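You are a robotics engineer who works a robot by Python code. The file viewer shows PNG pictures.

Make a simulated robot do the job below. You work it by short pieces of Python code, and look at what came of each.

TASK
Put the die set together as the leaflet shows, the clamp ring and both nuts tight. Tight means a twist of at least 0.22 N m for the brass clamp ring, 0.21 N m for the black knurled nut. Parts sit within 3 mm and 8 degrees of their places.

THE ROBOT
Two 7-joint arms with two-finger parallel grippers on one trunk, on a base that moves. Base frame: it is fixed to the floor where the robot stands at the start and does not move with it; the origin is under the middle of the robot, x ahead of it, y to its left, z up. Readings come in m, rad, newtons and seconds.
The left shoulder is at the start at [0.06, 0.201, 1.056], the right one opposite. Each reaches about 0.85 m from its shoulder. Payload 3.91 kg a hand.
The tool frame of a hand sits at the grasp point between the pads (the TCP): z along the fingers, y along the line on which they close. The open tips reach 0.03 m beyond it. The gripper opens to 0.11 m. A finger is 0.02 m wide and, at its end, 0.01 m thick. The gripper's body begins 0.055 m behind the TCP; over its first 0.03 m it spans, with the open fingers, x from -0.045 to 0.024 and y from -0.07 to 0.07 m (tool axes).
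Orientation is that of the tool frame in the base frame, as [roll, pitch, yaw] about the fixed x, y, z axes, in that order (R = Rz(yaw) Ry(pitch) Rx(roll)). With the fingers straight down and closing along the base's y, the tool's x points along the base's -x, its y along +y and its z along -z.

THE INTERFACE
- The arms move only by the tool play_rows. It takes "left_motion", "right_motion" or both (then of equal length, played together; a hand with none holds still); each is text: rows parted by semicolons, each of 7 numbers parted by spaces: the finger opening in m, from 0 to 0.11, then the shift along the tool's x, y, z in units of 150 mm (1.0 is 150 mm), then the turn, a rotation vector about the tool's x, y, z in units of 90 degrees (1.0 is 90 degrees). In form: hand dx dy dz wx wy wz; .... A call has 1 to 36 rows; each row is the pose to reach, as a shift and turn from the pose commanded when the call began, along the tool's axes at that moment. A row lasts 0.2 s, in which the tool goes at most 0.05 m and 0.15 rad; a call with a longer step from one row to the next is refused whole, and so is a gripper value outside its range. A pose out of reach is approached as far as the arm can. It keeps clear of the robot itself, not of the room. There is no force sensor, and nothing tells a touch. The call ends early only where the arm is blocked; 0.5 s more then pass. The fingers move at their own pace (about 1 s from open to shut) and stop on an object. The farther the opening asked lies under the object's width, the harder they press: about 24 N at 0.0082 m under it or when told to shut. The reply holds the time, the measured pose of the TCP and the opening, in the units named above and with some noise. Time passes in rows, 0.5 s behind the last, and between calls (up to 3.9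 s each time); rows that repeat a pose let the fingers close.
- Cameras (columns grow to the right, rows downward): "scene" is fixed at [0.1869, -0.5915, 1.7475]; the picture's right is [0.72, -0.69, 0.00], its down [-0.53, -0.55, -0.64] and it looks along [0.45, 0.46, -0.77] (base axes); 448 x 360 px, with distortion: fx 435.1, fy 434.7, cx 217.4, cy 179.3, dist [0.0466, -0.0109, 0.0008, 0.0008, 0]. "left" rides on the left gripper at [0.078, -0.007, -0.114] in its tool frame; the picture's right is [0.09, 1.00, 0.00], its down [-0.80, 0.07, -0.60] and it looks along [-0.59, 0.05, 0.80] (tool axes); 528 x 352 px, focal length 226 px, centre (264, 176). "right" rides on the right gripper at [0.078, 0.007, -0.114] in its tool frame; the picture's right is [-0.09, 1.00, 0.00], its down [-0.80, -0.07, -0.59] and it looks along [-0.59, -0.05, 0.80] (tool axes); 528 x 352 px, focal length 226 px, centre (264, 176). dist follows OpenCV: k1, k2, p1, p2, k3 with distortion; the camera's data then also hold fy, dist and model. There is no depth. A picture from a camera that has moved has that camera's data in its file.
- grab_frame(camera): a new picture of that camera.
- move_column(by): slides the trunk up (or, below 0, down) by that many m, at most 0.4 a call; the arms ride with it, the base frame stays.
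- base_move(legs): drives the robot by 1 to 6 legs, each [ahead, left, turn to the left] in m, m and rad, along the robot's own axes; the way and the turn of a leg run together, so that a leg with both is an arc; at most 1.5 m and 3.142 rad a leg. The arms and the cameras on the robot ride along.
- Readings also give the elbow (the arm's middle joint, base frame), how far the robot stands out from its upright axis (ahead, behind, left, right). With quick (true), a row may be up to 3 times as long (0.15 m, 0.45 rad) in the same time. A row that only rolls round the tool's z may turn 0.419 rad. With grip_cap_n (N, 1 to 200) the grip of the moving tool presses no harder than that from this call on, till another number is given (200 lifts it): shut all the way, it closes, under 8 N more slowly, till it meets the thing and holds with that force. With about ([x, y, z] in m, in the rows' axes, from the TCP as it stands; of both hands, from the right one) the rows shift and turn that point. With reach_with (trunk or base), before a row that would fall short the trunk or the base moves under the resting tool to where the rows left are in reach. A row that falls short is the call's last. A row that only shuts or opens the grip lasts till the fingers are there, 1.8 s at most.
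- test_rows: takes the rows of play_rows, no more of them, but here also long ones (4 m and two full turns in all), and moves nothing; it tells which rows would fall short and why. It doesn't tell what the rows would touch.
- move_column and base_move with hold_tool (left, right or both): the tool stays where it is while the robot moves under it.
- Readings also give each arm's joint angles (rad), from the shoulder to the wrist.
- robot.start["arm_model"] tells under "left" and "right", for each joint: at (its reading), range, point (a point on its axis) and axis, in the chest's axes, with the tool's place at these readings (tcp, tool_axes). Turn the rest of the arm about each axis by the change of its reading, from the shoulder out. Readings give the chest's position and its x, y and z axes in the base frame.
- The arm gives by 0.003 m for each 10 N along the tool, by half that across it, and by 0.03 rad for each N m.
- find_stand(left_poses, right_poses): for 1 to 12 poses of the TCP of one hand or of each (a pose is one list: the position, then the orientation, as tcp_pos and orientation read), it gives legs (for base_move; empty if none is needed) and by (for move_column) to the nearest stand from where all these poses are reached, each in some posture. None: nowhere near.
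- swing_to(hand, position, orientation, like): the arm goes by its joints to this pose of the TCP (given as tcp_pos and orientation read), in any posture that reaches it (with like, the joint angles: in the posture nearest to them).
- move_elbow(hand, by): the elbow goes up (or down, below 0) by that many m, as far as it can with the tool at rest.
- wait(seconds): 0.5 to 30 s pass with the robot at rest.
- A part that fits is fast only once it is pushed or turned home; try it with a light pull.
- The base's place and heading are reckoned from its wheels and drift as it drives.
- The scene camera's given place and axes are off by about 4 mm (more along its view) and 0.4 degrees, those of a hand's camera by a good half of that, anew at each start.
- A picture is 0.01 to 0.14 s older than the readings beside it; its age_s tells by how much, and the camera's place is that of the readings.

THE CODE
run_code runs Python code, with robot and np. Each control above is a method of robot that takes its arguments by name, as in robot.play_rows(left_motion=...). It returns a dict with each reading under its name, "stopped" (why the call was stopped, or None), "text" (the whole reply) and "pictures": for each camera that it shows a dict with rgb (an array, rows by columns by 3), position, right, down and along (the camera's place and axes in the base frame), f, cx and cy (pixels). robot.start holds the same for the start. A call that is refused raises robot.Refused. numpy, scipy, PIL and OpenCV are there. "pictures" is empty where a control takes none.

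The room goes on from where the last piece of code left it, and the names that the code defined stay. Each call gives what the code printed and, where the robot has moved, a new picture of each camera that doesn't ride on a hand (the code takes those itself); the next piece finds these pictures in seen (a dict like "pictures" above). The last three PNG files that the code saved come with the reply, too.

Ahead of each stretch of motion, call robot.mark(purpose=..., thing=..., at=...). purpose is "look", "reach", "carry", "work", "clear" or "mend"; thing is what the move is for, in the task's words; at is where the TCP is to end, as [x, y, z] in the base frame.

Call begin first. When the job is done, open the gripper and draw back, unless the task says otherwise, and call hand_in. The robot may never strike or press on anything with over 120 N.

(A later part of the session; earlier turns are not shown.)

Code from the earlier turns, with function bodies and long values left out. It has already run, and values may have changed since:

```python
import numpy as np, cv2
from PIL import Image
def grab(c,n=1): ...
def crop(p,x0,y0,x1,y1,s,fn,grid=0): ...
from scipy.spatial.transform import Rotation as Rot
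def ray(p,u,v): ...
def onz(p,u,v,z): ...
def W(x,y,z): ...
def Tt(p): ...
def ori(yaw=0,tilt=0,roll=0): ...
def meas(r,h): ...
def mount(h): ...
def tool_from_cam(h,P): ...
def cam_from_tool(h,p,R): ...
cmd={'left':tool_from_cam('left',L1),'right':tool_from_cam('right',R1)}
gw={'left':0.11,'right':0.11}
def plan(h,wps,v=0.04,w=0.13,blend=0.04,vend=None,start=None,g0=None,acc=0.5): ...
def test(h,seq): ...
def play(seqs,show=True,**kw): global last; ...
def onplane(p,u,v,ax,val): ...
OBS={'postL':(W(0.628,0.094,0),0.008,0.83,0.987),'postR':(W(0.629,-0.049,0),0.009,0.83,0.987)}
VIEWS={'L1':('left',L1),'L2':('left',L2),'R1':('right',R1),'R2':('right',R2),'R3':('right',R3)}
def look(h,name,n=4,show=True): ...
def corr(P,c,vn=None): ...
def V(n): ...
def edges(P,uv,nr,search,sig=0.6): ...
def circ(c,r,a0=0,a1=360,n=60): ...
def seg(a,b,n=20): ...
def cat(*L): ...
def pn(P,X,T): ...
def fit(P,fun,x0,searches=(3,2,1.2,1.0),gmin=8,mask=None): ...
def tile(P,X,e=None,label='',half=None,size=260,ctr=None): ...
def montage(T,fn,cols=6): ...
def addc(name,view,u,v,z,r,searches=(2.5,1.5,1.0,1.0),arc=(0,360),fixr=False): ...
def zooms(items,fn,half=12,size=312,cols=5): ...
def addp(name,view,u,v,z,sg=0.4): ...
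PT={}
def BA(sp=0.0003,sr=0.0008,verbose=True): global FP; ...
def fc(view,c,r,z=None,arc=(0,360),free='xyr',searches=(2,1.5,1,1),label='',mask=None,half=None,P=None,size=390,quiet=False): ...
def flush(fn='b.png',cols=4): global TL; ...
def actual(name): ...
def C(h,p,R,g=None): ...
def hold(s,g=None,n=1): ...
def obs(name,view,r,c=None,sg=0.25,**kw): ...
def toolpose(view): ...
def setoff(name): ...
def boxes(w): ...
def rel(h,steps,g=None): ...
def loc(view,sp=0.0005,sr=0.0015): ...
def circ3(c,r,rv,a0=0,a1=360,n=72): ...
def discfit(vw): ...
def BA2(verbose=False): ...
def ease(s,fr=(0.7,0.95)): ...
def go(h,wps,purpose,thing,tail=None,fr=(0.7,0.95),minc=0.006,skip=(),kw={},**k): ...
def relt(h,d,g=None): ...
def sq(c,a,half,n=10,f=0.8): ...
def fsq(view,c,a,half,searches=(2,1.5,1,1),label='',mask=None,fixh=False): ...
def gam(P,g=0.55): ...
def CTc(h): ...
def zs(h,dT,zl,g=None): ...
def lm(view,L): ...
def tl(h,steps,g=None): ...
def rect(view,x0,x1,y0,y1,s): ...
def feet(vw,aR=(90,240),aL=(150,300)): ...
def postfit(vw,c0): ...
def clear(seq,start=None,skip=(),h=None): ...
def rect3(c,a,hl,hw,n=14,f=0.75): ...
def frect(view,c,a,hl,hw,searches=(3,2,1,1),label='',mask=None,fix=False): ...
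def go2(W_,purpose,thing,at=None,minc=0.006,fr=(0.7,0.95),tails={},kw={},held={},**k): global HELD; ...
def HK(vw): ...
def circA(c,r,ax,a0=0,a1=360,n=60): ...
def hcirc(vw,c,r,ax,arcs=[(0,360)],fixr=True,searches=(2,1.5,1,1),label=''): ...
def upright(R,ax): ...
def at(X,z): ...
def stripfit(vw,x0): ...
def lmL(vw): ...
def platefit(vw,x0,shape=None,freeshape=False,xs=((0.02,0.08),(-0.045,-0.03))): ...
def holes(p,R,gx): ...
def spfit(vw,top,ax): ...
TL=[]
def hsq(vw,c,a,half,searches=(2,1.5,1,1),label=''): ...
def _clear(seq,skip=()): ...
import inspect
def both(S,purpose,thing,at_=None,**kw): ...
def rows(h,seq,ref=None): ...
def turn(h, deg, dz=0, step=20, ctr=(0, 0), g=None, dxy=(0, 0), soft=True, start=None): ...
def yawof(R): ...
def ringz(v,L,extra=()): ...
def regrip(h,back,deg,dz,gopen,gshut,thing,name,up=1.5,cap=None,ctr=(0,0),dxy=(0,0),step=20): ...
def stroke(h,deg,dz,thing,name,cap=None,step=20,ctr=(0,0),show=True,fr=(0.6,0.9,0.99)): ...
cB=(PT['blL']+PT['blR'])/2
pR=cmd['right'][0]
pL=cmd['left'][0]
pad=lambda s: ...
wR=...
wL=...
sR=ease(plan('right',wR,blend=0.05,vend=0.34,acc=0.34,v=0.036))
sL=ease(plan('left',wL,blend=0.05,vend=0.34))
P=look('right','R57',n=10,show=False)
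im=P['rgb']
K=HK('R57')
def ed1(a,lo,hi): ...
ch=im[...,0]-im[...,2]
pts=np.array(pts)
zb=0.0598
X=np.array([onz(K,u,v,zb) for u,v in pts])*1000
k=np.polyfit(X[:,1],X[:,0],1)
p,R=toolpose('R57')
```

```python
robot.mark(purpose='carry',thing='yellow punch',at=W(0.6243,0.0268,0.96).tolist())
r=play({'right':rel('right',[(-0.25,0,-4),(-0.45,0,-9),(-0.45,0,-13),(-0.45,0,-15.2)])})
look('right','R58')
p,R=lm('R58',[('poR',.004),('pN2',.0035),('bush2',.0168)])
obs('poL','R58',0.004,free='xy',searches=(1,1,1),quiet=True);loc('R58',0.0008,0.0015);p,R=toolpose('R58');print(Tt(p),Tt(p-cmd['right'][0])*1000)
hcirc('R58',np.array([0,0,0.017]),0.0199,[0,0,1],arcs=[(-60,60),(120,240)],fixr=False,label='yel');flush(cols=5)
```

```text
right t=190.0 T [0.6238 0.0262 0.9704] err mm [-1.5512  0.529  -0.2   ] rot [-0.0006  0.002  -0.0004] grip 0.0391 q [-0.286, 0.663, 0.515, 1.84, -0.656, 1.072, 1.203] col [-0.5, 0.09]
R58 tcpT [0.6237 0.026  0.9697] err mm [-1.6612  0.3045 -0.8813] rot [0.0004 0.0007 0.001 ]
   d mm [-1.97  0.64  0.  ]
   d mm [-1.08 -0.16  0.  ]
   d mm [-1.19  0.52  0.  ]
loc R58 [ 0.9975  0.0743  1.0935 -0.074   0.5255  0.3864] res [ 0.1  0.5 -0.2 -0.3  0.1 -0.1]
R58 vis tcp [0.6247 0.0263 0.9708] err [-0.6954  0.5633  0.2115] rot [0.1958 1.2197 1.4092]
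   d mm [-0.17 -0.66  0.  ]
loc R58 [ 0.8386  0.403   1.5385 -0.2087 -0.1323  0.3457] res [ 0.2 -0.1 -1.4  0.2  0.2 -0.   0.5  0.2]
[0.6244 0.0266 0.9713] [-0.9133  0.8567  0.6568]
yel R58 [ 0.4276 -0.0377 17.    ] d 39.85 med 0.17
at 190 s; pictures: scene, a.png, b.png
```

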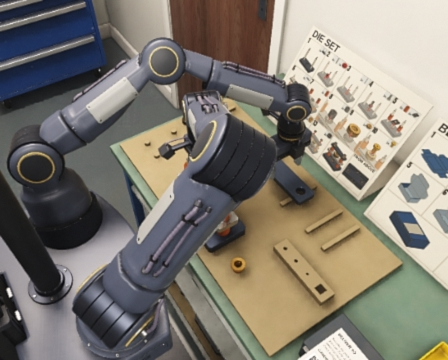

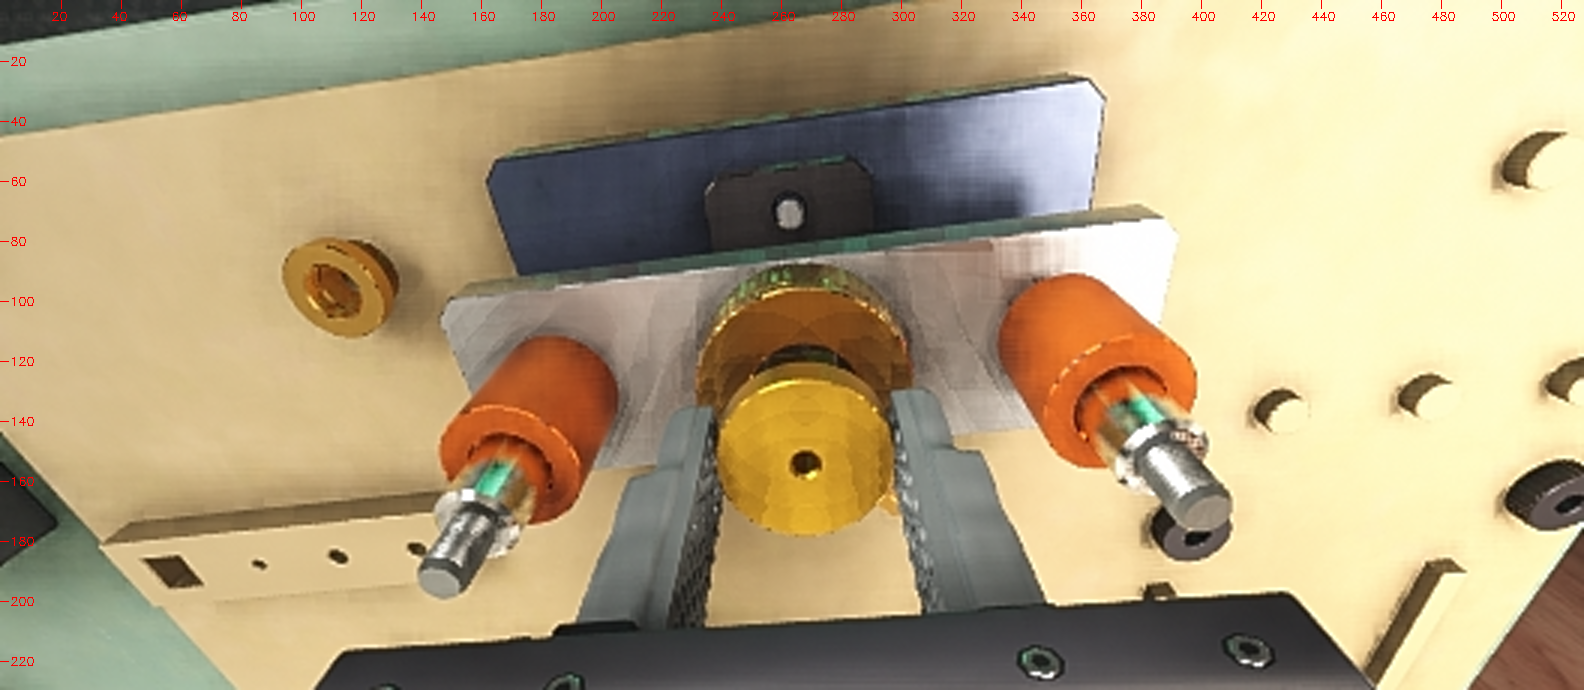

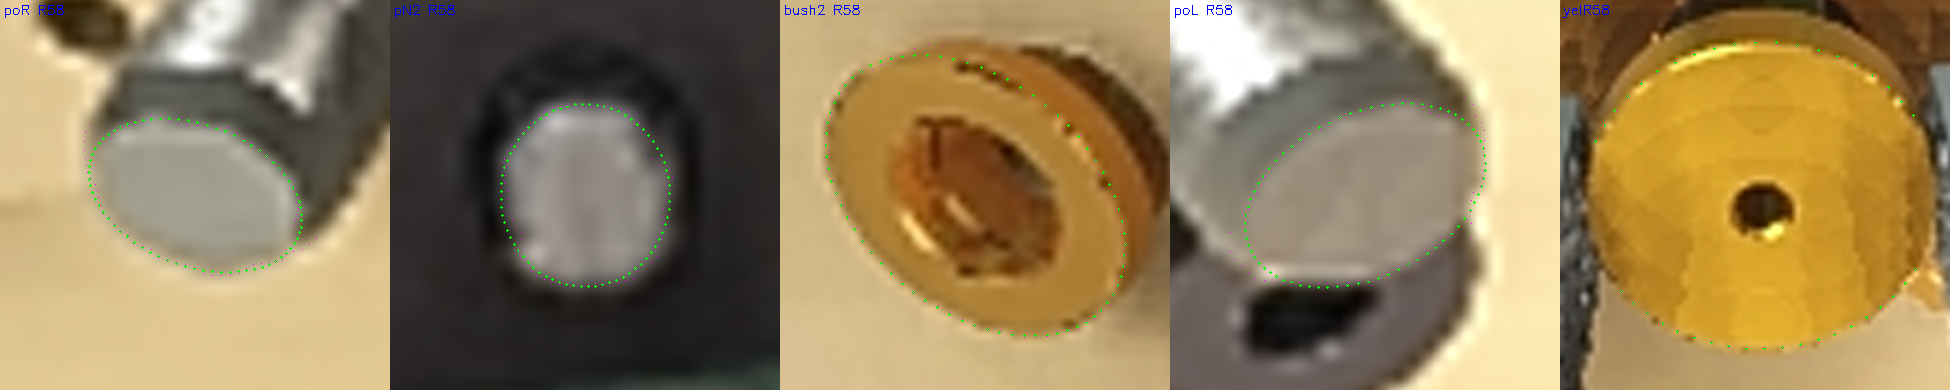

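```python
def bluefit(vw,x0,shape,free=False,xs=((0.012,0.085),(-0.04,-0.02)),freez=False,s=(3,2,1,1)):
    K=HK(vw)
    def fun(x,sh):
        M=Rot.from_rotvec([0,x[4]*10,x[3]*10]).as_matrix();c=np.array(x[:3])
        L=[seg([a,s_*sh[0],0],[b,s_*sh[0],0],int((b-a)/0.003)) for s_ in(1,-1) for a,b in xs]
        L.append(circA(np.array([0.072,0,0]),sh[1],[0,0,1]))
        X,T=cat(*L);return X@M.T+c,T@M.T
    z=x0[2]
    if free:
        f2=lambda y:fun([y[0],y[1],z,y[2],x0[4]],y[3:5]);y0=[x0[0],x0[1],x0[3],*shape]
    elif freez:
        f2=lambda y:fun([y[0],y[1],y[3],y[2],y[4]],shape);y0=[x0[0],x0[1],x0[3],z,x0[4]]
    else:
        f2=lambda y:fun([y[0],y[1],z,y[2],y[3]],shape);y0=[x0[0],x0[1],x0[3],x0[4]]
    y,m,e=fit(K,f2,y0,s,gmin=4);TL.append(tile(K,f2(y)[0],e,vw,size=620))
    x=np.array([y[0],y[1],y[3] if freez else z,y[2],x0[4] if free else (y[4] if freez else y[3])])
    print(vw,'plate',x[:3]*1000,'yaw,pitch deg',np.degrees(x[3:]*10),'shape',y[3:]*1000 if free else '',m);return x
look('left','L42',show=False)
p,R=lm('L42',[('bush1',.0168),('bush2',.0168),('blL',.0128)]);TL.clear()
c=R.T@(cB-p);print(c*1000,R.T@(PT['blR']-p)*1000)
bx=bluefit('L42',[c[0],c[1],c[2],0,0],[0.028,0.0128],free=True)
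hcirc('L42',np.array([bx[0]+0.072,bx[1],bx[2]+0.015]),0.0125,[0,0,1],fixr=False,label='low')
flush()
crop(VIEWS['L42'][1],240,0,310,60,14,'a.png',5)
```

```text
L42 tcpT [0.865  0.0147 0.885 ] err mm [-0.2121  2.3821  0.8243] rot [-0.0007 -0.0011 -0.0024]
   d mm [ 1.58 -0.9   0.  ]
   d mm [ 1.57 -1.78  0.  ]
   d mm [ 1.52 -0.9   0.  ]
loc L42 [-1.4244  1.1158 -0.0732  0.335   0.0025 -1.1247] res [-0.   0.9 -0.7 -1.1  0.1 -0.4]
L42 vis tcp [0.8634 0.0156 0.885 ] err [-1.8204  3.2161  0.7509] rot [-0.4147 -1.0523 -3.5213]
[-0.2862  0.1843 44.7236] [-72.1258   0.4373  44.6153]
L42 plate [ 0.0034  1.0588 44.7236] yaw,pitch deg [-0.0019  0.    ] shape [27.7986 13.3883] 0.13867303736242698
low L42 [71.5623  0.2042 59.7236] d 26.71 med 0.20
Traceback (most recent call last):
  File "code142", line 23, in <module>
    flush()
    ~~~~~^^
  File "code18", line 14, in flush
    global TL; montage(TL,fn,min(cols,len(TL))); TL=[]
               ~~~~~~~^^^^^^^^^^^^^^^^^^^^^^^^^
  File "code15", line 52, in montage
    Image.fromarray(np.vstack([np.hstack(T[i:i+cols]) for i in range(0,len(T),cols)])).save(fn)
                               ~~~~~~~~~^^^^^^^^^^^^^
ValueError: all the input array dimensions except for the concatenation axis must match exactly, but along dimension 0, the array at index 0 has size 620 and the array at index 1 has size 390
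at 190 s; pictures: none, as the robot has not moved
```

```python
def flush(fn='b.png',cols=4):
    global TL
    s=max(t.shape[0] for t in TL);montage([cv2.resize(t,(s,s),interpolation=cv2.INTER_CUBIC) for t in TL],fn,min(cols,len(TL))); TL=[]
flush()
crop(VIEWS['L42'][1],215,0,335,60,12,'a.png',5)
K=HK('L42')
for u,v in [(227.5,20),(228,100),(228.5,180),(321,20),(305,100),(289,180)]: print(u,v,onz(K,u,v,0.0447)*1000)
im=VIEWS['L42'][1]['rgb']
for v in (20,100,160): print(v,np.round(im[v,224:234].mean(1)).astype(int))
```

```text
227.5 20 [ 71.4654 -26.4535  44.7   ]
228 100 [ 24.4079 -26.4715  44.7   ]
228.5 180 [-47.5611 -26.4991  44.7   ]
321 20 [76.2804 28.3235 44.7   ]
305 100 [29.2129 28.0804 44.7   ]
289 180 [-42.7718  27.7085  44.7   ]
20 [147 151 146 120 130 140 140 139 140 140]
100 [140 144 150 144 102  78  82  84  83  84]
160 [95 96 98 95 87 86 85 86 87 85]
at 190 s; pictures: b.png, a.png
```

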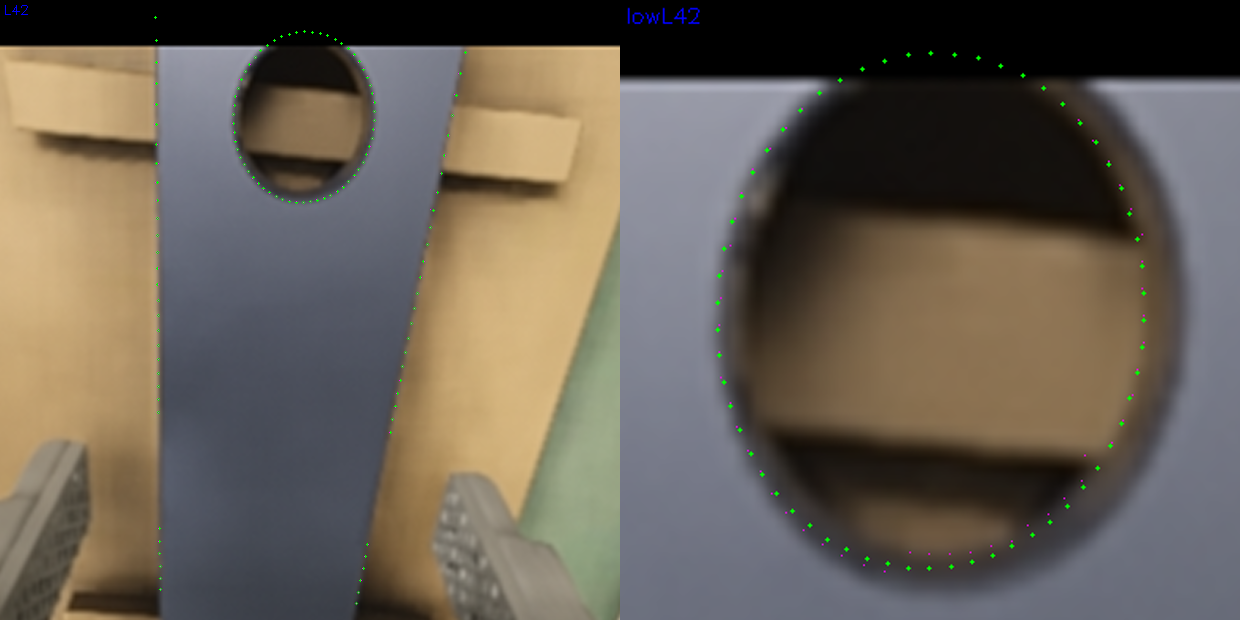

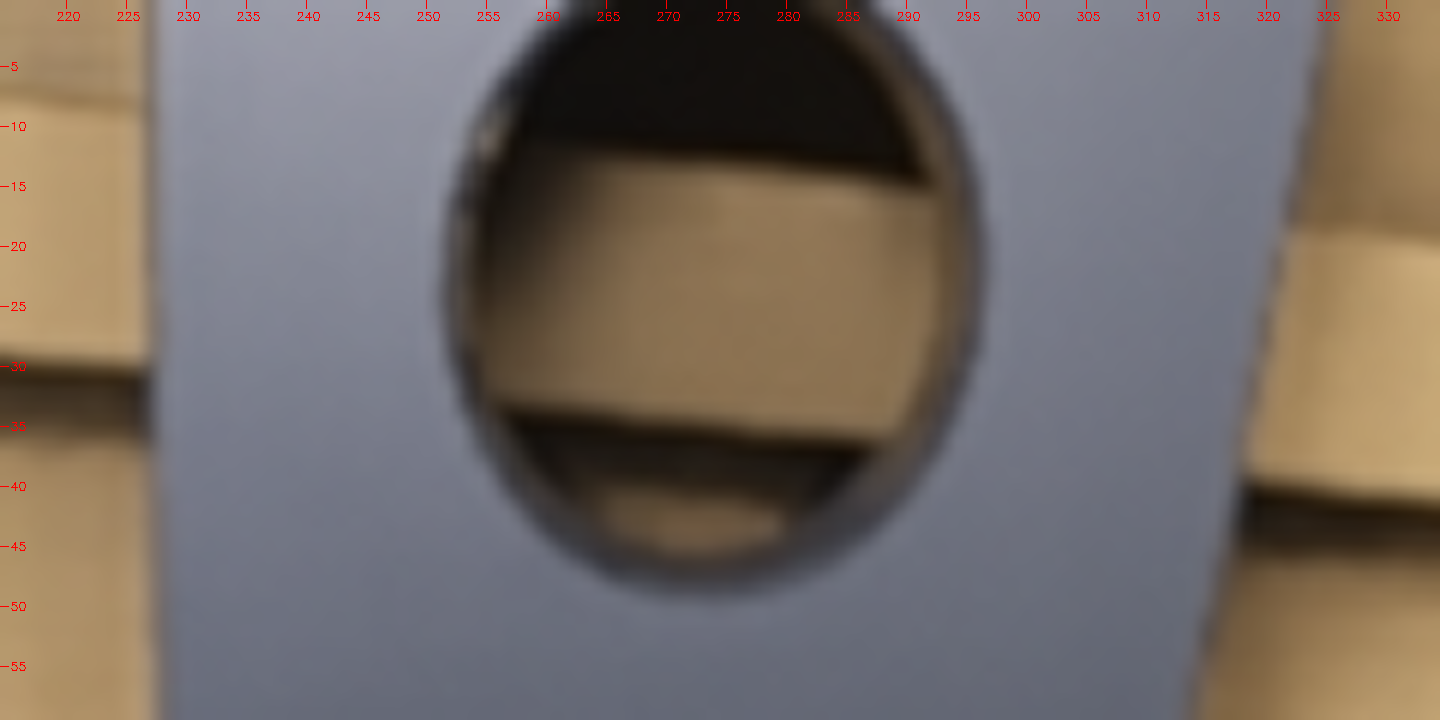

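```python
sR=zs('right',(0,0),[-3,-7,-10.5,-12,-12.5]);sR+=hold(sR,0.056,3)
sL=[relt('left',(0,0.2,7),0.078),relt('left',(0,0.5,17),0.075),relt('left',(0,0.7,26),0.072),relt('left',(0,0.7,29.7),0.068),relt('left',(0,0.7,30.7),0.064)]
sL+=hold(sL,0.04,3)
robot.mark(purpose='carry',thing='yellow punch',at=sR[-1][0].tolist())
r=play({'right':sR,'left':sL})
look('right','R59')
p,R=lm('R59',[('poR',.004),('pN2',.0035),('bush2',.0168)])
fc('R59',W(0.6243,0.0268,0.942),0.0199,free='yz',arc=[(-60,60),(120,240)],label='yel')
hcirc('R59',np.array([0,0,0.017]),0.0199,[0,0,1],arcs=[(-60,60),(120,240)],fixr=False,label='yel');flush(cols=5)
look('left','L43',show=False)
bx=bluefit('L43',[0,0,0.014,0,0],[0.0278,0.0134],freez=True,xs=((0.02,0.08),));flush('c.png')
```

```text
right t=192.9 T [0.6241 0.0262 0.9585] err mm [-1.2379  0.4865  0.4   ] rot [-0.0005  0.004  -0.0004] grip 0.056 q [-0.284, 0.682, 0.499, 1.854, -0.674, 1.04, 1.211] col [-0.5, 0.09]
left t=192.9 T [0.8644 0.0155 0.8558] err mm [-1.6119  3.0518  2.2985] rot [-0.003   0.0004 -0.0008] grip 0.056 q [-0.222, 1.255, 0.262, 0.92, -0.635, 1.18, -0.948] col [-0.5, 0.09]
R59 tcpT [0.6246 0.0269 0.9584] err mm [-0.7892  1.1648  0.3023] rot [0.0005 0.0022 0.0002]
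   d mm [0.37 0.25 0.  ]
   d mm [0.19 0.94 0.  ]
   d mm [-0.03  0.23  0.  ]
loc R59 [-0.0987 -0.7556 -0.5587  0.0631  0.1951  0.8001] res [ 0.1  0.2 -0.9 -0.4  0.5 -0. ]
R59 vis tcp [0.6246 0.0261 0.9578] err [-0.7475  0.4044 -0.2564] rot [0.5228 2.4024 0.9794]
yel R59 T [0.6243 0.0261 0.9409] d 39.80 med 0.17
yel R59 [ 0.2238 -0.0067 17.    ] d 39.95 med 0.13
L43 tcpT [0.8636 0.0145 0.8539] err mm [-2.4195  2.1179  0.3521] rot [-0.0039  0.0008  0.0005]
L43 plate [ 0.4186  0.1528 14.3936] yaw,pitch deg [0.1147 0.757 ] shape  0.14542534889645234
at 193 s; pictures: scene, a.png, b.png, c.png
```

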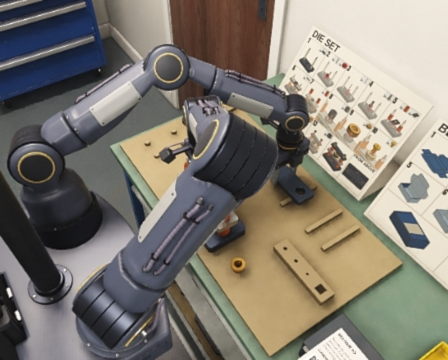

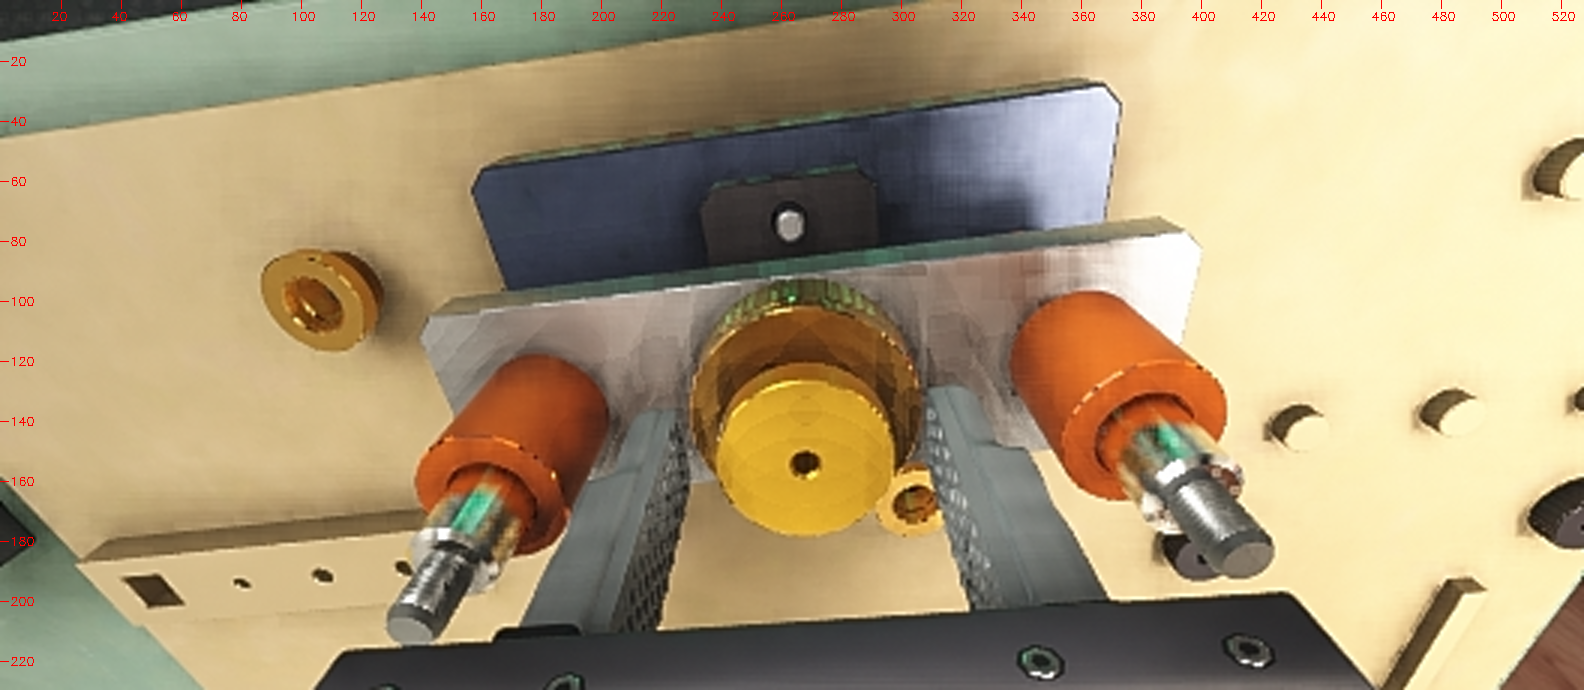

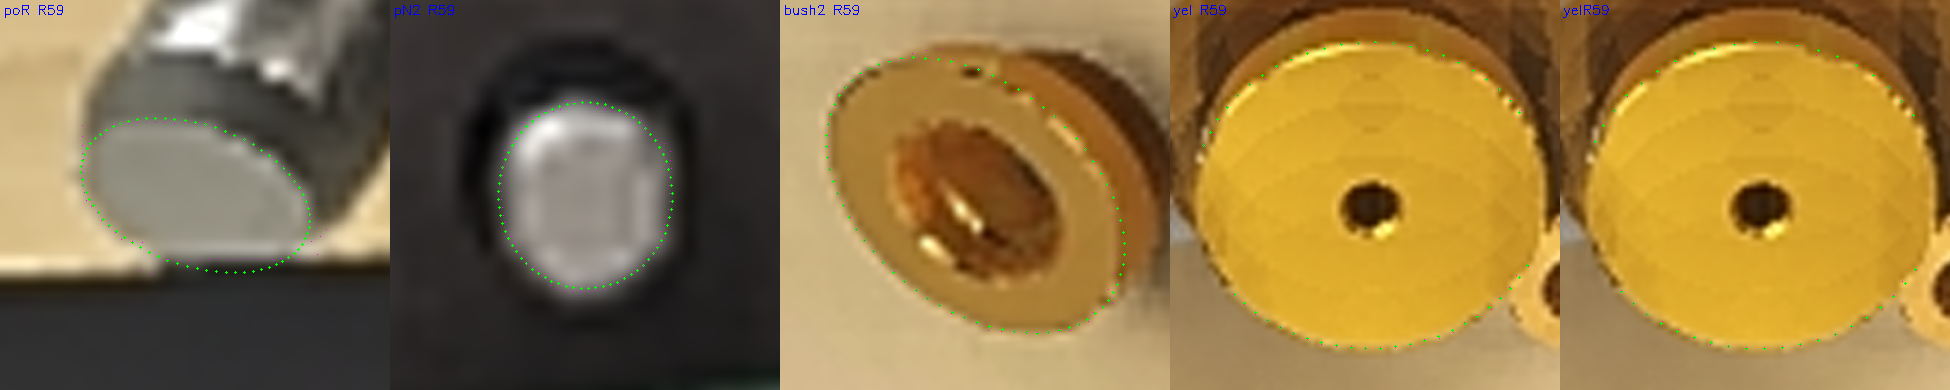

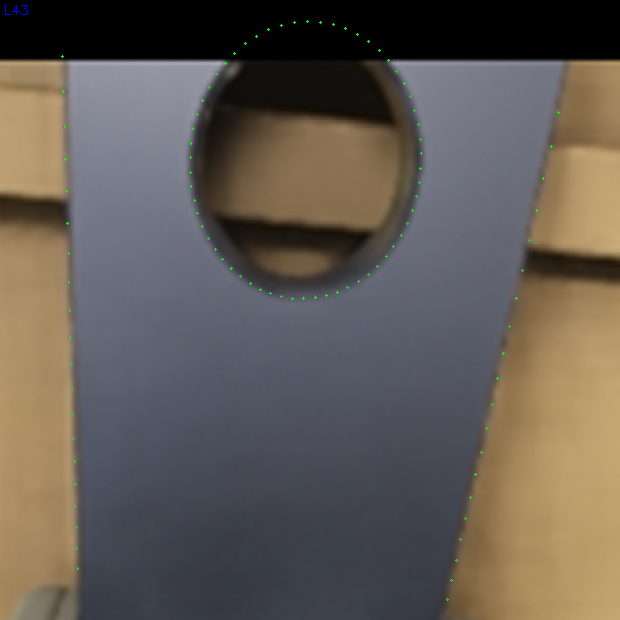

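```python
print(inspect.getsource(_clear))
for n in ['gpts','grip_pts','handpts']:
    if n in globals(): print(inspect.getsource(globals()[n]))
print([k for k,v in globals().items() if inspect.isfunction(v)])
P=look('right','R59b',show=False);crop(P,0,0,528,352,2,'a.png',20)
Ps=grab('scene',4);crop(Ps,160,60,340,260,7,'b.png',20)
# bush profile
v='L42';fc(v,PT['bush1'],0.0168,label='top');fc(v,at(PT['bush1'],0.829),0.017,free='z',arc=(-60,20),label='flange low');fc(v,at(PT['bush1'],0.813),0.0125,free='zr',arc=(-70,30),label='foot');flush('c.png')
```

```text
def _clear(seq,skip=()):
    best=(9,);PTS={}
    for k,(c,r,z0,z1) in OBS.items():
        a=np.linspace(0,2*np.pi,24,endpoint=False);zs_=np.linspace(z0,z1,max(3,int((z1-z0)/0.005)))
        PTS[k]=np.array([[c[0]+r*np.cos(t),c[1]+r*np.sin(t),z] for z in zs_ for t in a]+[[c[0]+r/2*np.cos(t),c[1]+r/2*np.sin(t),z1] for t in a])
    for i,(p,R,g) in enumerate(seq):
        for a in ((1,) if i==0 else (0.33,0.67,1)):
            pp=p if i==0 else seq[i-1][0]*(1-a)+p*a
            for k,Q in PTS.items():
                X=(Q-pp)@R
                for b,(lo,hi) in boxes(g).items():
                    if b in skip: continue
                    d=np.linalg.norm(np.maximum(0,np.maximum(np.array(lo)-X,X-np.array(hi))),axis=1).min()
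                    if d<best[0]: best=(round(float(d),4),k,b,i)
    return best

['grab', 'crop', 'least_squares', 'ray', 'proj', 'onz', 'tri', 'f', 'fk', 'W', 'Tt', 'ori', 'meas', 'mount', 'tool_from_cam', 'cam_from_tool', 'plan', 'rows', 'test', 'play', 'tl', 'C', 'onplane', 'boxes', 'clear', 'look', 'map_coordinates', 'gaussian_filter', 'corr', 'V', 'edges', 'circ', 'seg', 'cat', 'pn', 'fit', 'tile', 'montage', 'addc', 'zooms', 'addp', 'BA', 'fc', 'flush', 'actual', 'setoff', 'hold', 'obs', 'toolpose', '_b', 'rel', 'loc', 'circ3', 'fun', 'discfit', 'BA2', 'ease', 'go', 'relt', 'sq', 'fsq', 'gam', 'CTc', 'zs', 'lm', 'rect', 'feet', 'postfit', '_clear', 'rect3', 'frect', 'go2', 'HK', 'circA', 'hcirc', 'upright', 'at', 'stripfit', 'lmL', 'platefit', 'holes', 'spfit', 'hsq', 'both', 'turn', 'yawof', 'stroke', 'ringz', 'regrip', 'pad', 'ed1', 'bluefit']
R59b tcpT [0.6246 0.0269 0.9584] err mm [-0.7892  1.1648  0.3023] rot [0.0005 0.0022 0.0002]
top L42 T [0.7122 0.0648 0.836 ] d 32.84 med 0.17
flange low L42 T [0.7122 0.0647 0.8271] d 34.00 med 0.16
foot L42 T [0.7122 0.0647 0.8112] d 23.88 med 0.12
at 193 s; pictures: a.png, b.png, c.png
```

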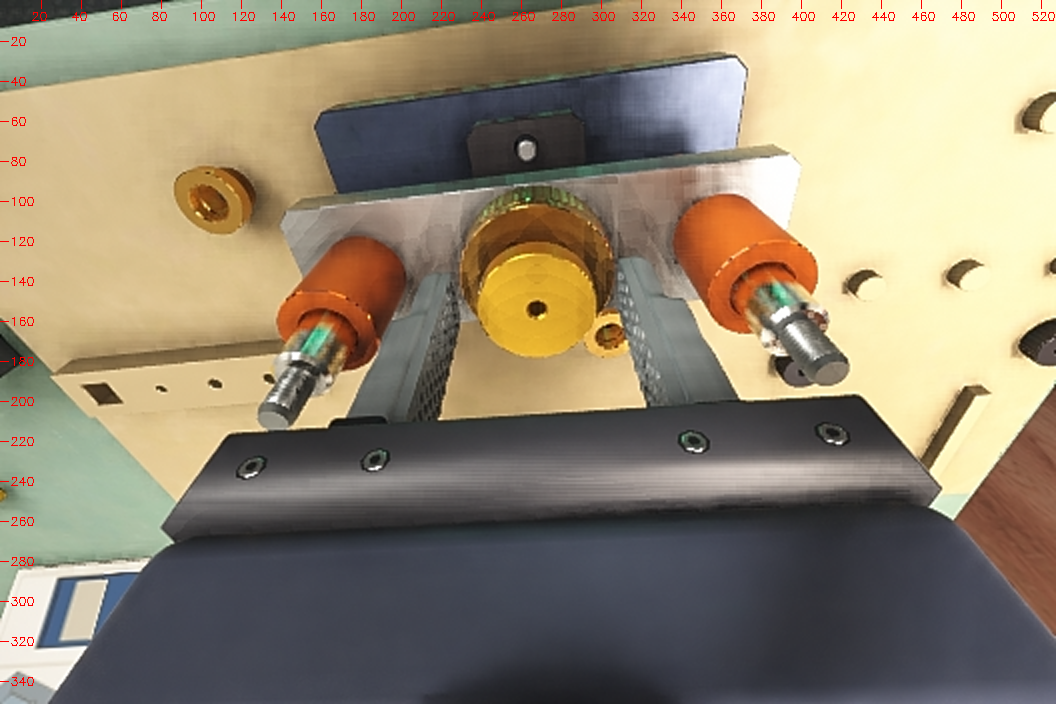

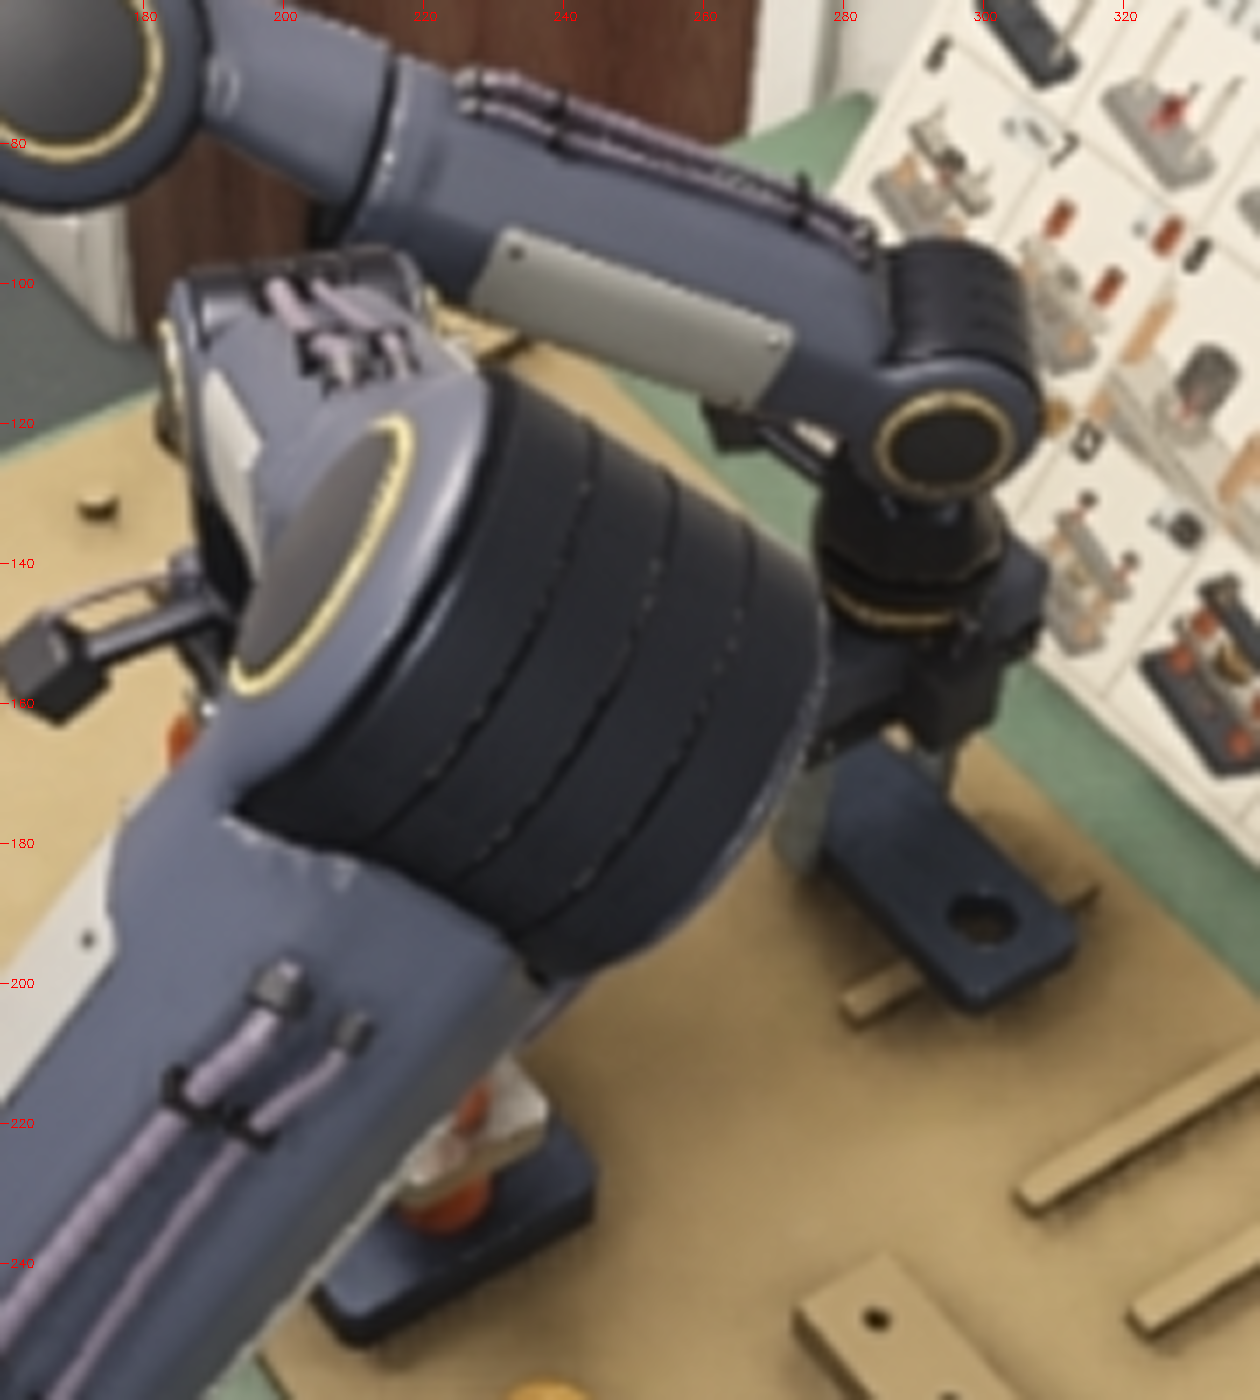

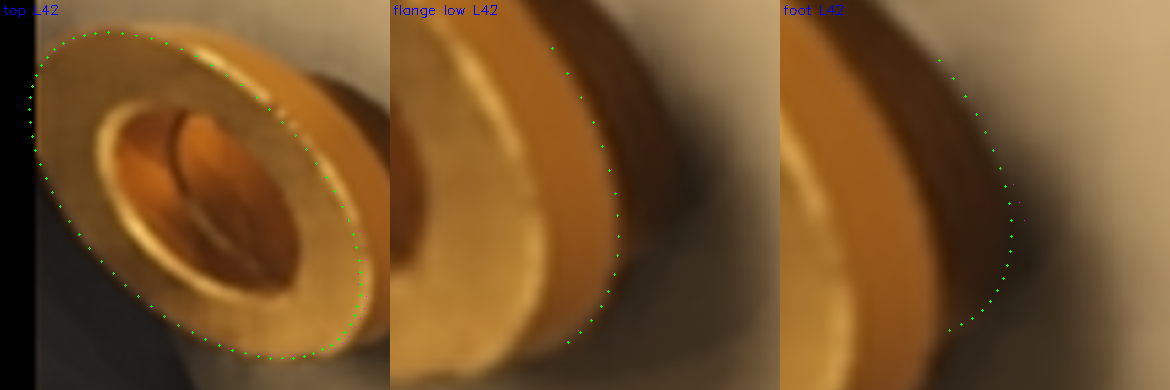

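```python
PT.pop('yel',None)
OBS['punch']=(W(0.6243,0.0266,0.9),0.02,0.92,0.942)
# plates as rows of cylinders
for i,y in enumerate(np.linspace(-0.046,0.0996,9)):
    OBS['gp%d'%i]=(W(0.6245,y,0),0.031,0.882,0.898)
for i,(x,y) in enumerate([(x,y) for x in(0.5945,0.6245,0.6545) for y in np.linspace(-0.055,0.109,7)]):
    if x!=0.6245 or y in(-0.055,0.109): OBS['db%d'%i]=(W(x,y,0),0.021,0.825,0.838)
print(Tt(PT['bush2']))
pR=cmd['right'][0];pL=cmd['left'][0]
wR=[(at(pR,1.035),None,0.056),C('right',W(0.606,-0.135,1.03),ori(60),0.054),C('right',at(PT['bush2'],0.95),ori(90),0.052),C('right',at(PT['bush2'],0.859),ori(90),0.052)]
wL=[(at(pL,0.90),None,None),C('left',W(0.82,0.018,1.05),ori(-90)),C('left',W(0.6245,0.0268,1.05),ori(-90)),C('left',W(0.6245,0.0268,0.982),ori(-90))]
sR=ease(plan('right',wR,blend=0.05,vend=0.34));sL=ease(plan('left',wL,blend=0.05,vend=0.25,acc=0.25,v=0.032))
HELD=0;print(len(sR),clear(sR),clear(sR[3:]));HELD=0.056;print(len(sL),clear(sL))
n=max(len(sR),len(sL))
print(robot.test_rows(left_motion=rows('left',pad(sL)),right_motion=rows('right',pad(sR)))['text'])
for i in range(n):
    a=pad(sR)[i];b=pad(sL)[i];print(i,Tt(a[0]).round(3),round(yawof(a[1])),Tt(b[0]).round(3),np.linalg.norm(a[0]-b[0]).round(3))
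```

```text
[ 0.6037 -0.1416  0.8358]
20 (0.009, 'punch', 'f1', 0) (0.0173, 'studR', 'f2', 1)
20 (0.0111, 'punch', 'f2', 19)
every row is in reach
0 [0.625 0.026 0.977] -2 [0.866 0.012 0.861] 0.268
1 [0.625 0.025 1.016] -2 [0.866 0.012 0.876] 0.279
2 [0.624 0.01  1.034] 4 [0.864 0.013 0.898] 0.277
3 [ 0.622 -0.009  1.034] 12 [0.858 0.013 0.928] 0.26
4 [ 0.619 -0.028  1.033] 19 [0.849 0.013 0.956] 0.246
5 [ 0.617 -0.047  1.032] 26 [0.841 0.014 0.985] 0.236
6 [ 0.615 -0.066  1.032] 33 [0.832 0.014 1.014] 0.232
7 [ 0.613 -0.085  1.031] 40 [0.82  0.015 1.041] 0.23
8 [ 0.611 -0.104  1.03 ] 47 [0.792 0.016 1.049] 0.218
9 [ 0.609 -0.122  1.03 ] 55 [0.762 0.018 1.049] 0.209
10 [ 0.607 -0.136  1.023] 62 [0.732 0.019 1.049] 0.2
11 [ 0.607 -0.138  1.005] 69 [0.702 0.02  1.049] 0.19
12 [ 0.606 -0.14   0.985] 76 [0.672 0.022 1.049] 0.186
13 [ 0.606 -0.141  0.966] 83 [0.643 0.023 1.048] 0.187
14 [ 0.605 -0.143  0.936] 89 [0.626 0.024 1.026] 0.19
15 [ 0.605 -0.143  0.898] 90 [0.626 0.024 1.004] 0.198
16 [ 0.605 -0.143  0.871] 90 [0.626 0.024 0.989] 0.205
17 [ 0.605 -0.143  0.862] 90 [0.626 0.024 0.983] 0.207
18 [ 0.605 -0.143  0.859] 90 [0.626 0.024 0.982] 0.208
19 [ 0.605 -0.143  0.858] 90 [0.626 0.024 0.981] 0.208
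at 193 s; pictures: scene
```

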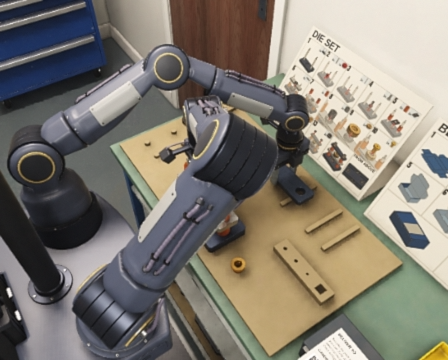

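```python
wR=[(at(pR,1.035),None,0.056),C('right',W(0.606,-0.14,1.03),ori(62),0.054),C('right',at(PT['bush2'],0.95),ori(90),0.052),C('right',at(PT['bush2'],0.860),ori(90),0.052)]
sR=ease(plan('right',wR,blend=0.05,vend=0.34,w=0.145))
s=rel('left',[(0,0,z) for z in (2,7,15,24,31,34,35)])
sL=[(cmd['left'][0],cmd['left'][1],gw['left'])]*(len(sR)-len(s))+s
HELD=0;print(len(sR),clear(sR[2:]))
r=both({'right':sR,'left':sL},'reach','brass flanged bush')
P=look('right','R60',show=False);crop(P,0,0,528,230,3,'a.png',20)
P=look('left','L44',show=False);crop(P,0,0,528,230,3,'b.png',20)
bx=bluefit('L44',[0,0,0.0144,0,0],[0.0278,0.0134],freez=True,xs=((0.02,0.08),(-0.04,-0.025)));flush('c.png')
```

```text
19 (0.0174, 'studR', 'f2', 2)
every row is in reach
right t=197.2 T [ 0.6034 -0.1425  0.8612] err mm [-1.8224  0.1119  1.9   ] rot [-0.002  -0.0006  0.0008] grip 0.0526 q [0.318, 0.642, 0.574, 2.224, -1.103, 0.782, -0.422] col [-0.5, 0.09]
left t=197.2 T [0.8651 0.0147 0.8884] err mm [-0.9533  2.2605 -0.1015] rot [-0.003   0.0026  0.0012] grip 0.056 q [-0.237, 1.206, 0.272, 0.906, -0.618, 1.243, -0.956] col [-0.5, 0.09]
R60 tcpT [ 0.6026 -0.1426  0.8592] err mm [-2.6707  0.0071 -0.0652] rot [-0.0022 -0.0001  0.0024]
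L44 tcpT [0.8666 0.014  0.8878] err mm [ 0.5833  1.5498 -0.6949] rot [-0.0033  0.0018 -0.0002]
L44 plate [ 0.3841  0.0495 14.3499] yaw,pitch deg [0.1561 0.644 ] shape  0.12820971717684995
at 197 s; pictures: scene, a.png, b.png, c.png
```

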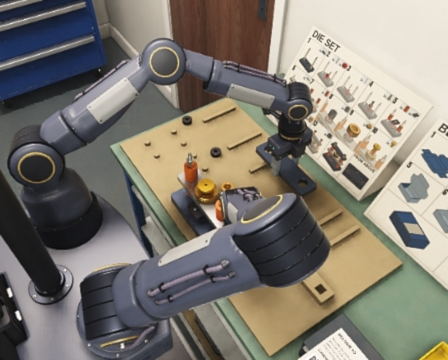

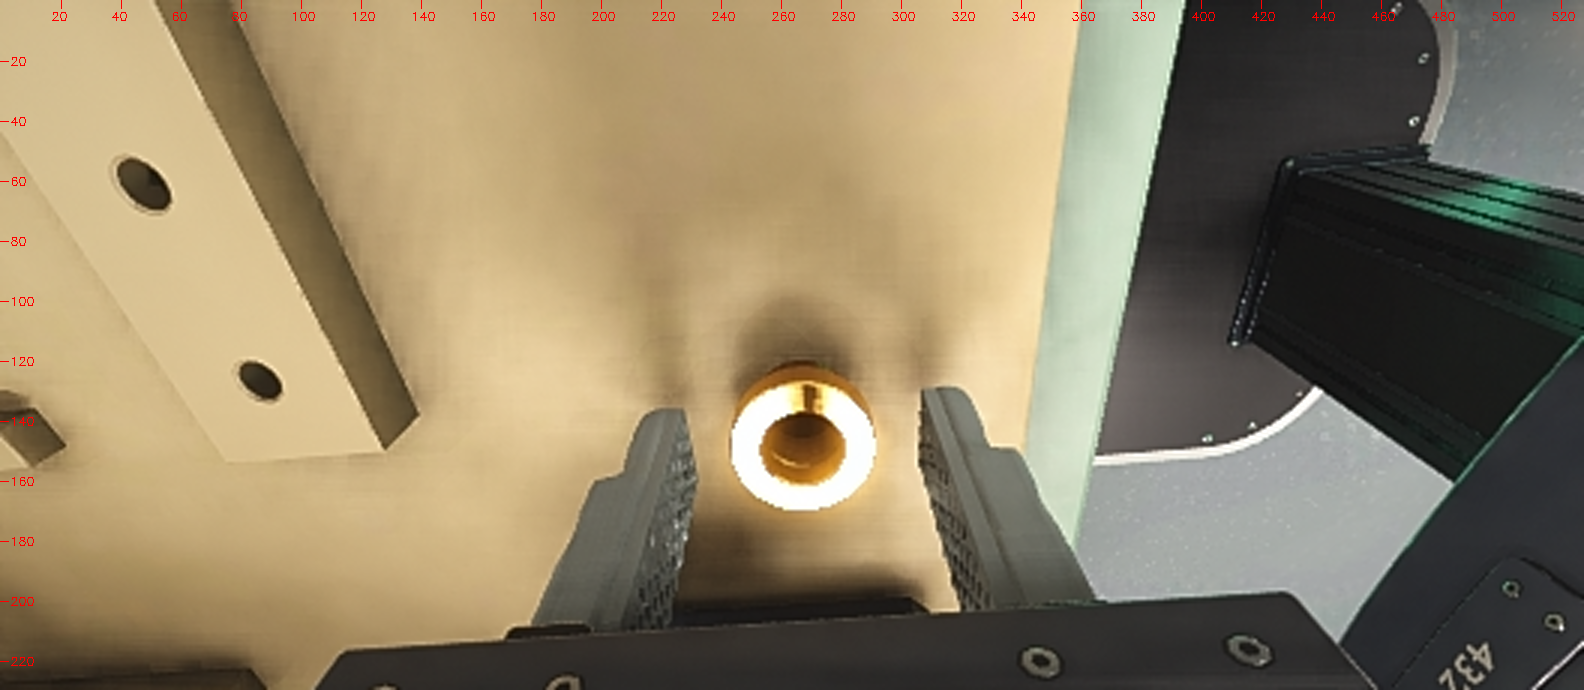

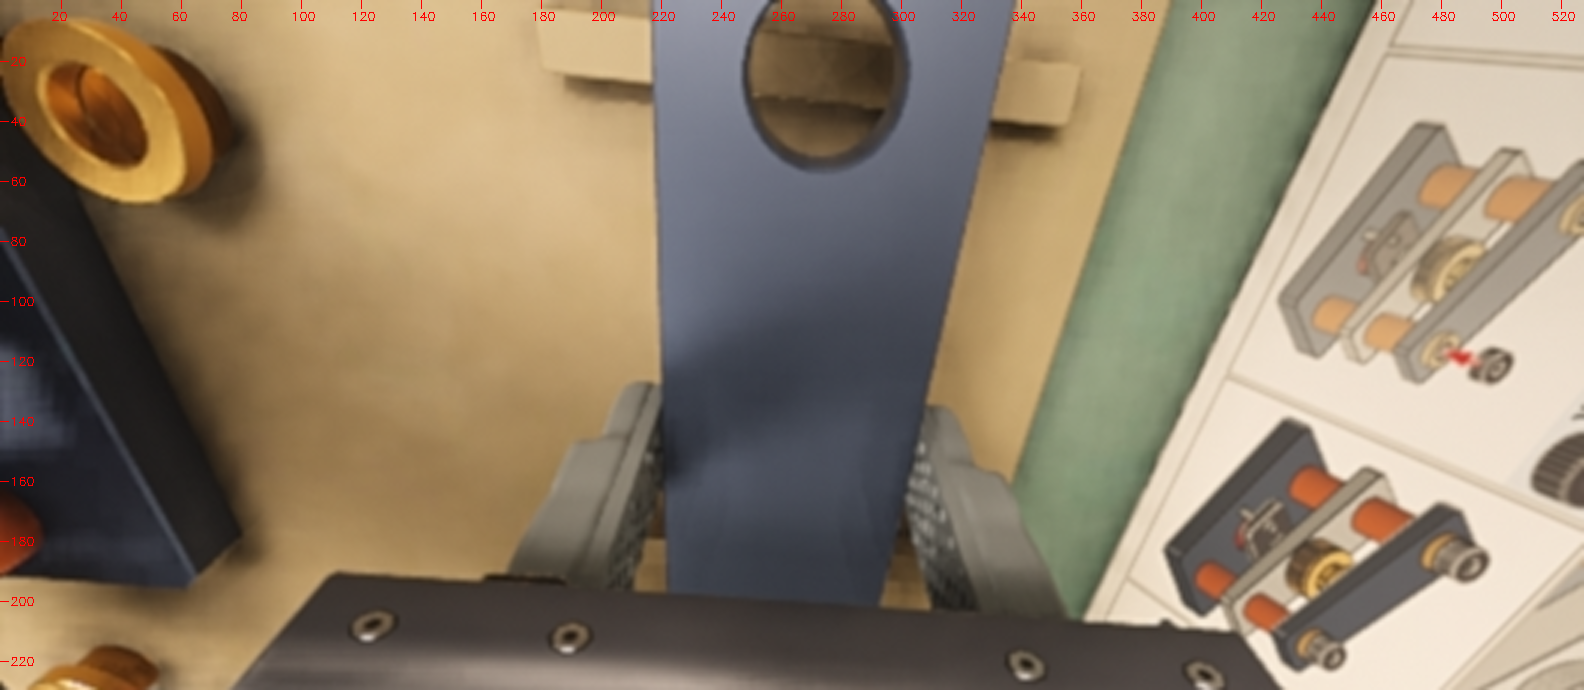

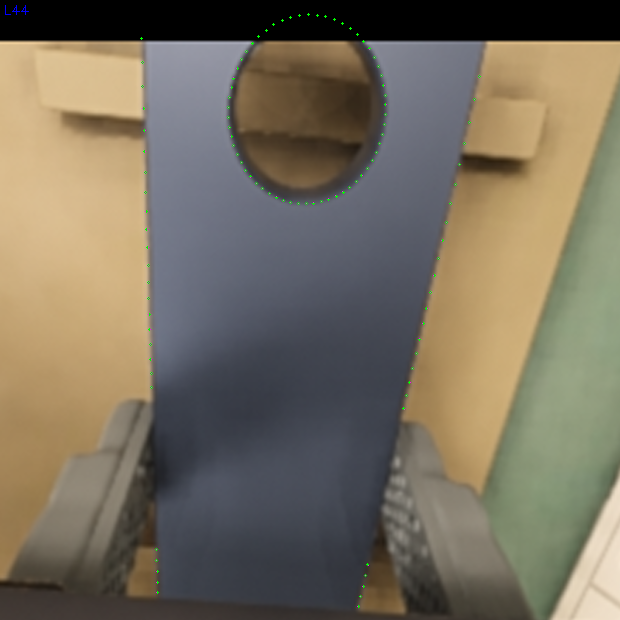

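```python
c=hcirc('R60',np.array([0,0,0.024]),0.0168,[0,0,1],fixr=False,label='top',searches=(3,2,1,1))
K=HK('R60')
fun=lambda x:circA(np.array(x[:3]),0.0168,[0,0,1])
x,m,e=fit(K,fun,c,(2,1,1));print('free z',x*1000,m)
hcirc('R60',np.array([0,0,0.024]),0.0097,[0,0,1],fixr=False,label='bore')
p,R=toolpose('R60');print(R.T@(PT['bush2']-p)*1000)
flush()
```

```text
top R60 [-0.446  -0.4953 24.    ] d 33.57 med 0.15
free z [-0.5158 -0.4999 24.1213] 0.15413334227405678
bore R60 [-0.3733 -0.4829 24.    ] d 19.57 med 0.18
[-1.0456 -1.1435 23.3913]
at 197 s; pictures: b.png
```

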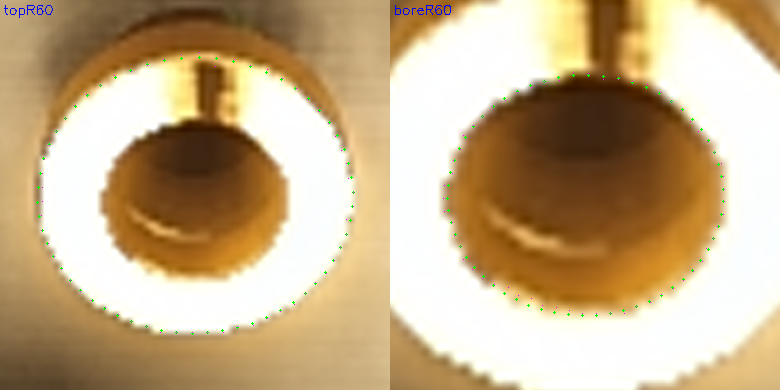

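```python
pL=cmd['left'][0]
wL=[C('left',W(0.80,0.019,1.05),ori(-90)),C('left',W(0.6248,0.027,1.05),ori(-90)),C('left',W(0.6248,0.027,0.981),ori(-90))]
sL=ease(plan('left',wL,blend=0.05,vend=0.25,acc=0.25,v=0.034))
e=relt('right',(-0.5,-0.5,2.5))
sR=[relt('right',(-0.3,-0.3,1.5),0.048),(e[0],e[1],0.043),(e[0],e[1],0.04),(e[0],e[1],0.022)]
HELD=0.056;print(len(sL),clear(sL))
for s in sL: print(Tt(s[0]).round(3))
r=both({'left':sL,'right':sR},'carry','blue top plate')
P=look('left','L45',show=False);crop(P,0,0,528,230,3,'a.png',20)
bx=bluefit('L45',[0,0,0.0144,0,0],[0.0278,0.0134],freez=True,xs=((0.02,0.08),(-0.04,-0.025)))
P=look('right','R61',show=False)
hcirc('R61',np.array([0,0,0.0215]),0.0168,[0,0,1],fixr=False,arcs=[(-60,60),(120,240)],label='top');flush('c.png')
```

```text
17 (0.0101, 'punch', 'f2', 16)
[0.863 0.013 0.896]
[0.857 0.013 0.912]
[0.847 0.013 0.935]
[0.835 0.014 0.966]
[0.822 0.015 0.997]
[0.81  0.016 1.028]
[0.785 0.017 1.048]
[0.751 0.018 1.049]
[0.718 0.02  1.049]
[0.684 0.021 1.049]
[0.651 0.023 1.049]
[0.627 0.024 1.03 ]
[0.626 0.024 1.005]
[0.626 0.024 0.989]
[0.626 0.024 0.983]
[0.626 0.024 0.981]
[0.626 0.024 0.98 ]
every row is in reach
left t=200.7 T [0.6251 0.0266 0.9834] err mm [-1.2425  2.5689  3.2   ] rot [-0.003   0.0026  0.0012] grip 0.056 q [-0.332, 0.555, 0.37, 1.88, -0.545, 1.04, -0.55] col [-0.5, 0.09]
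right t=200.7 T [ 0.6033 -0.1429  0.8582] err mm [-2.4485 -0.8168  1.3995] rot [-0.003   0.0036  0.0028] grip 0.0328 q [0.316, 0.656, 0.569, 2.215, -1.107, 0.78, -0.424] col [-0.5, 0.09]
L45 tcpT [0.6254 0.0253 0.9816] err mm [-0.883   1.333   1.4151] rot [-0.0036  0.0034  0.0001]
L45 plate [ 0.3536 -0.0393 13.9851] yaw,pitch deg [0.1998 0.8011] shape  0.1435157425315489
R61 tcpT [ 0.6051 -0.1418  0.8577] err mm [-0.6837  0.2666  0.8803] rot [-0.      0.0035  0.0004]
top R61 [ 0.6173  0.0865 21.5   ] d 33.69 med 0.16
at 201 s; pictures: scene, a.png, c.png
```

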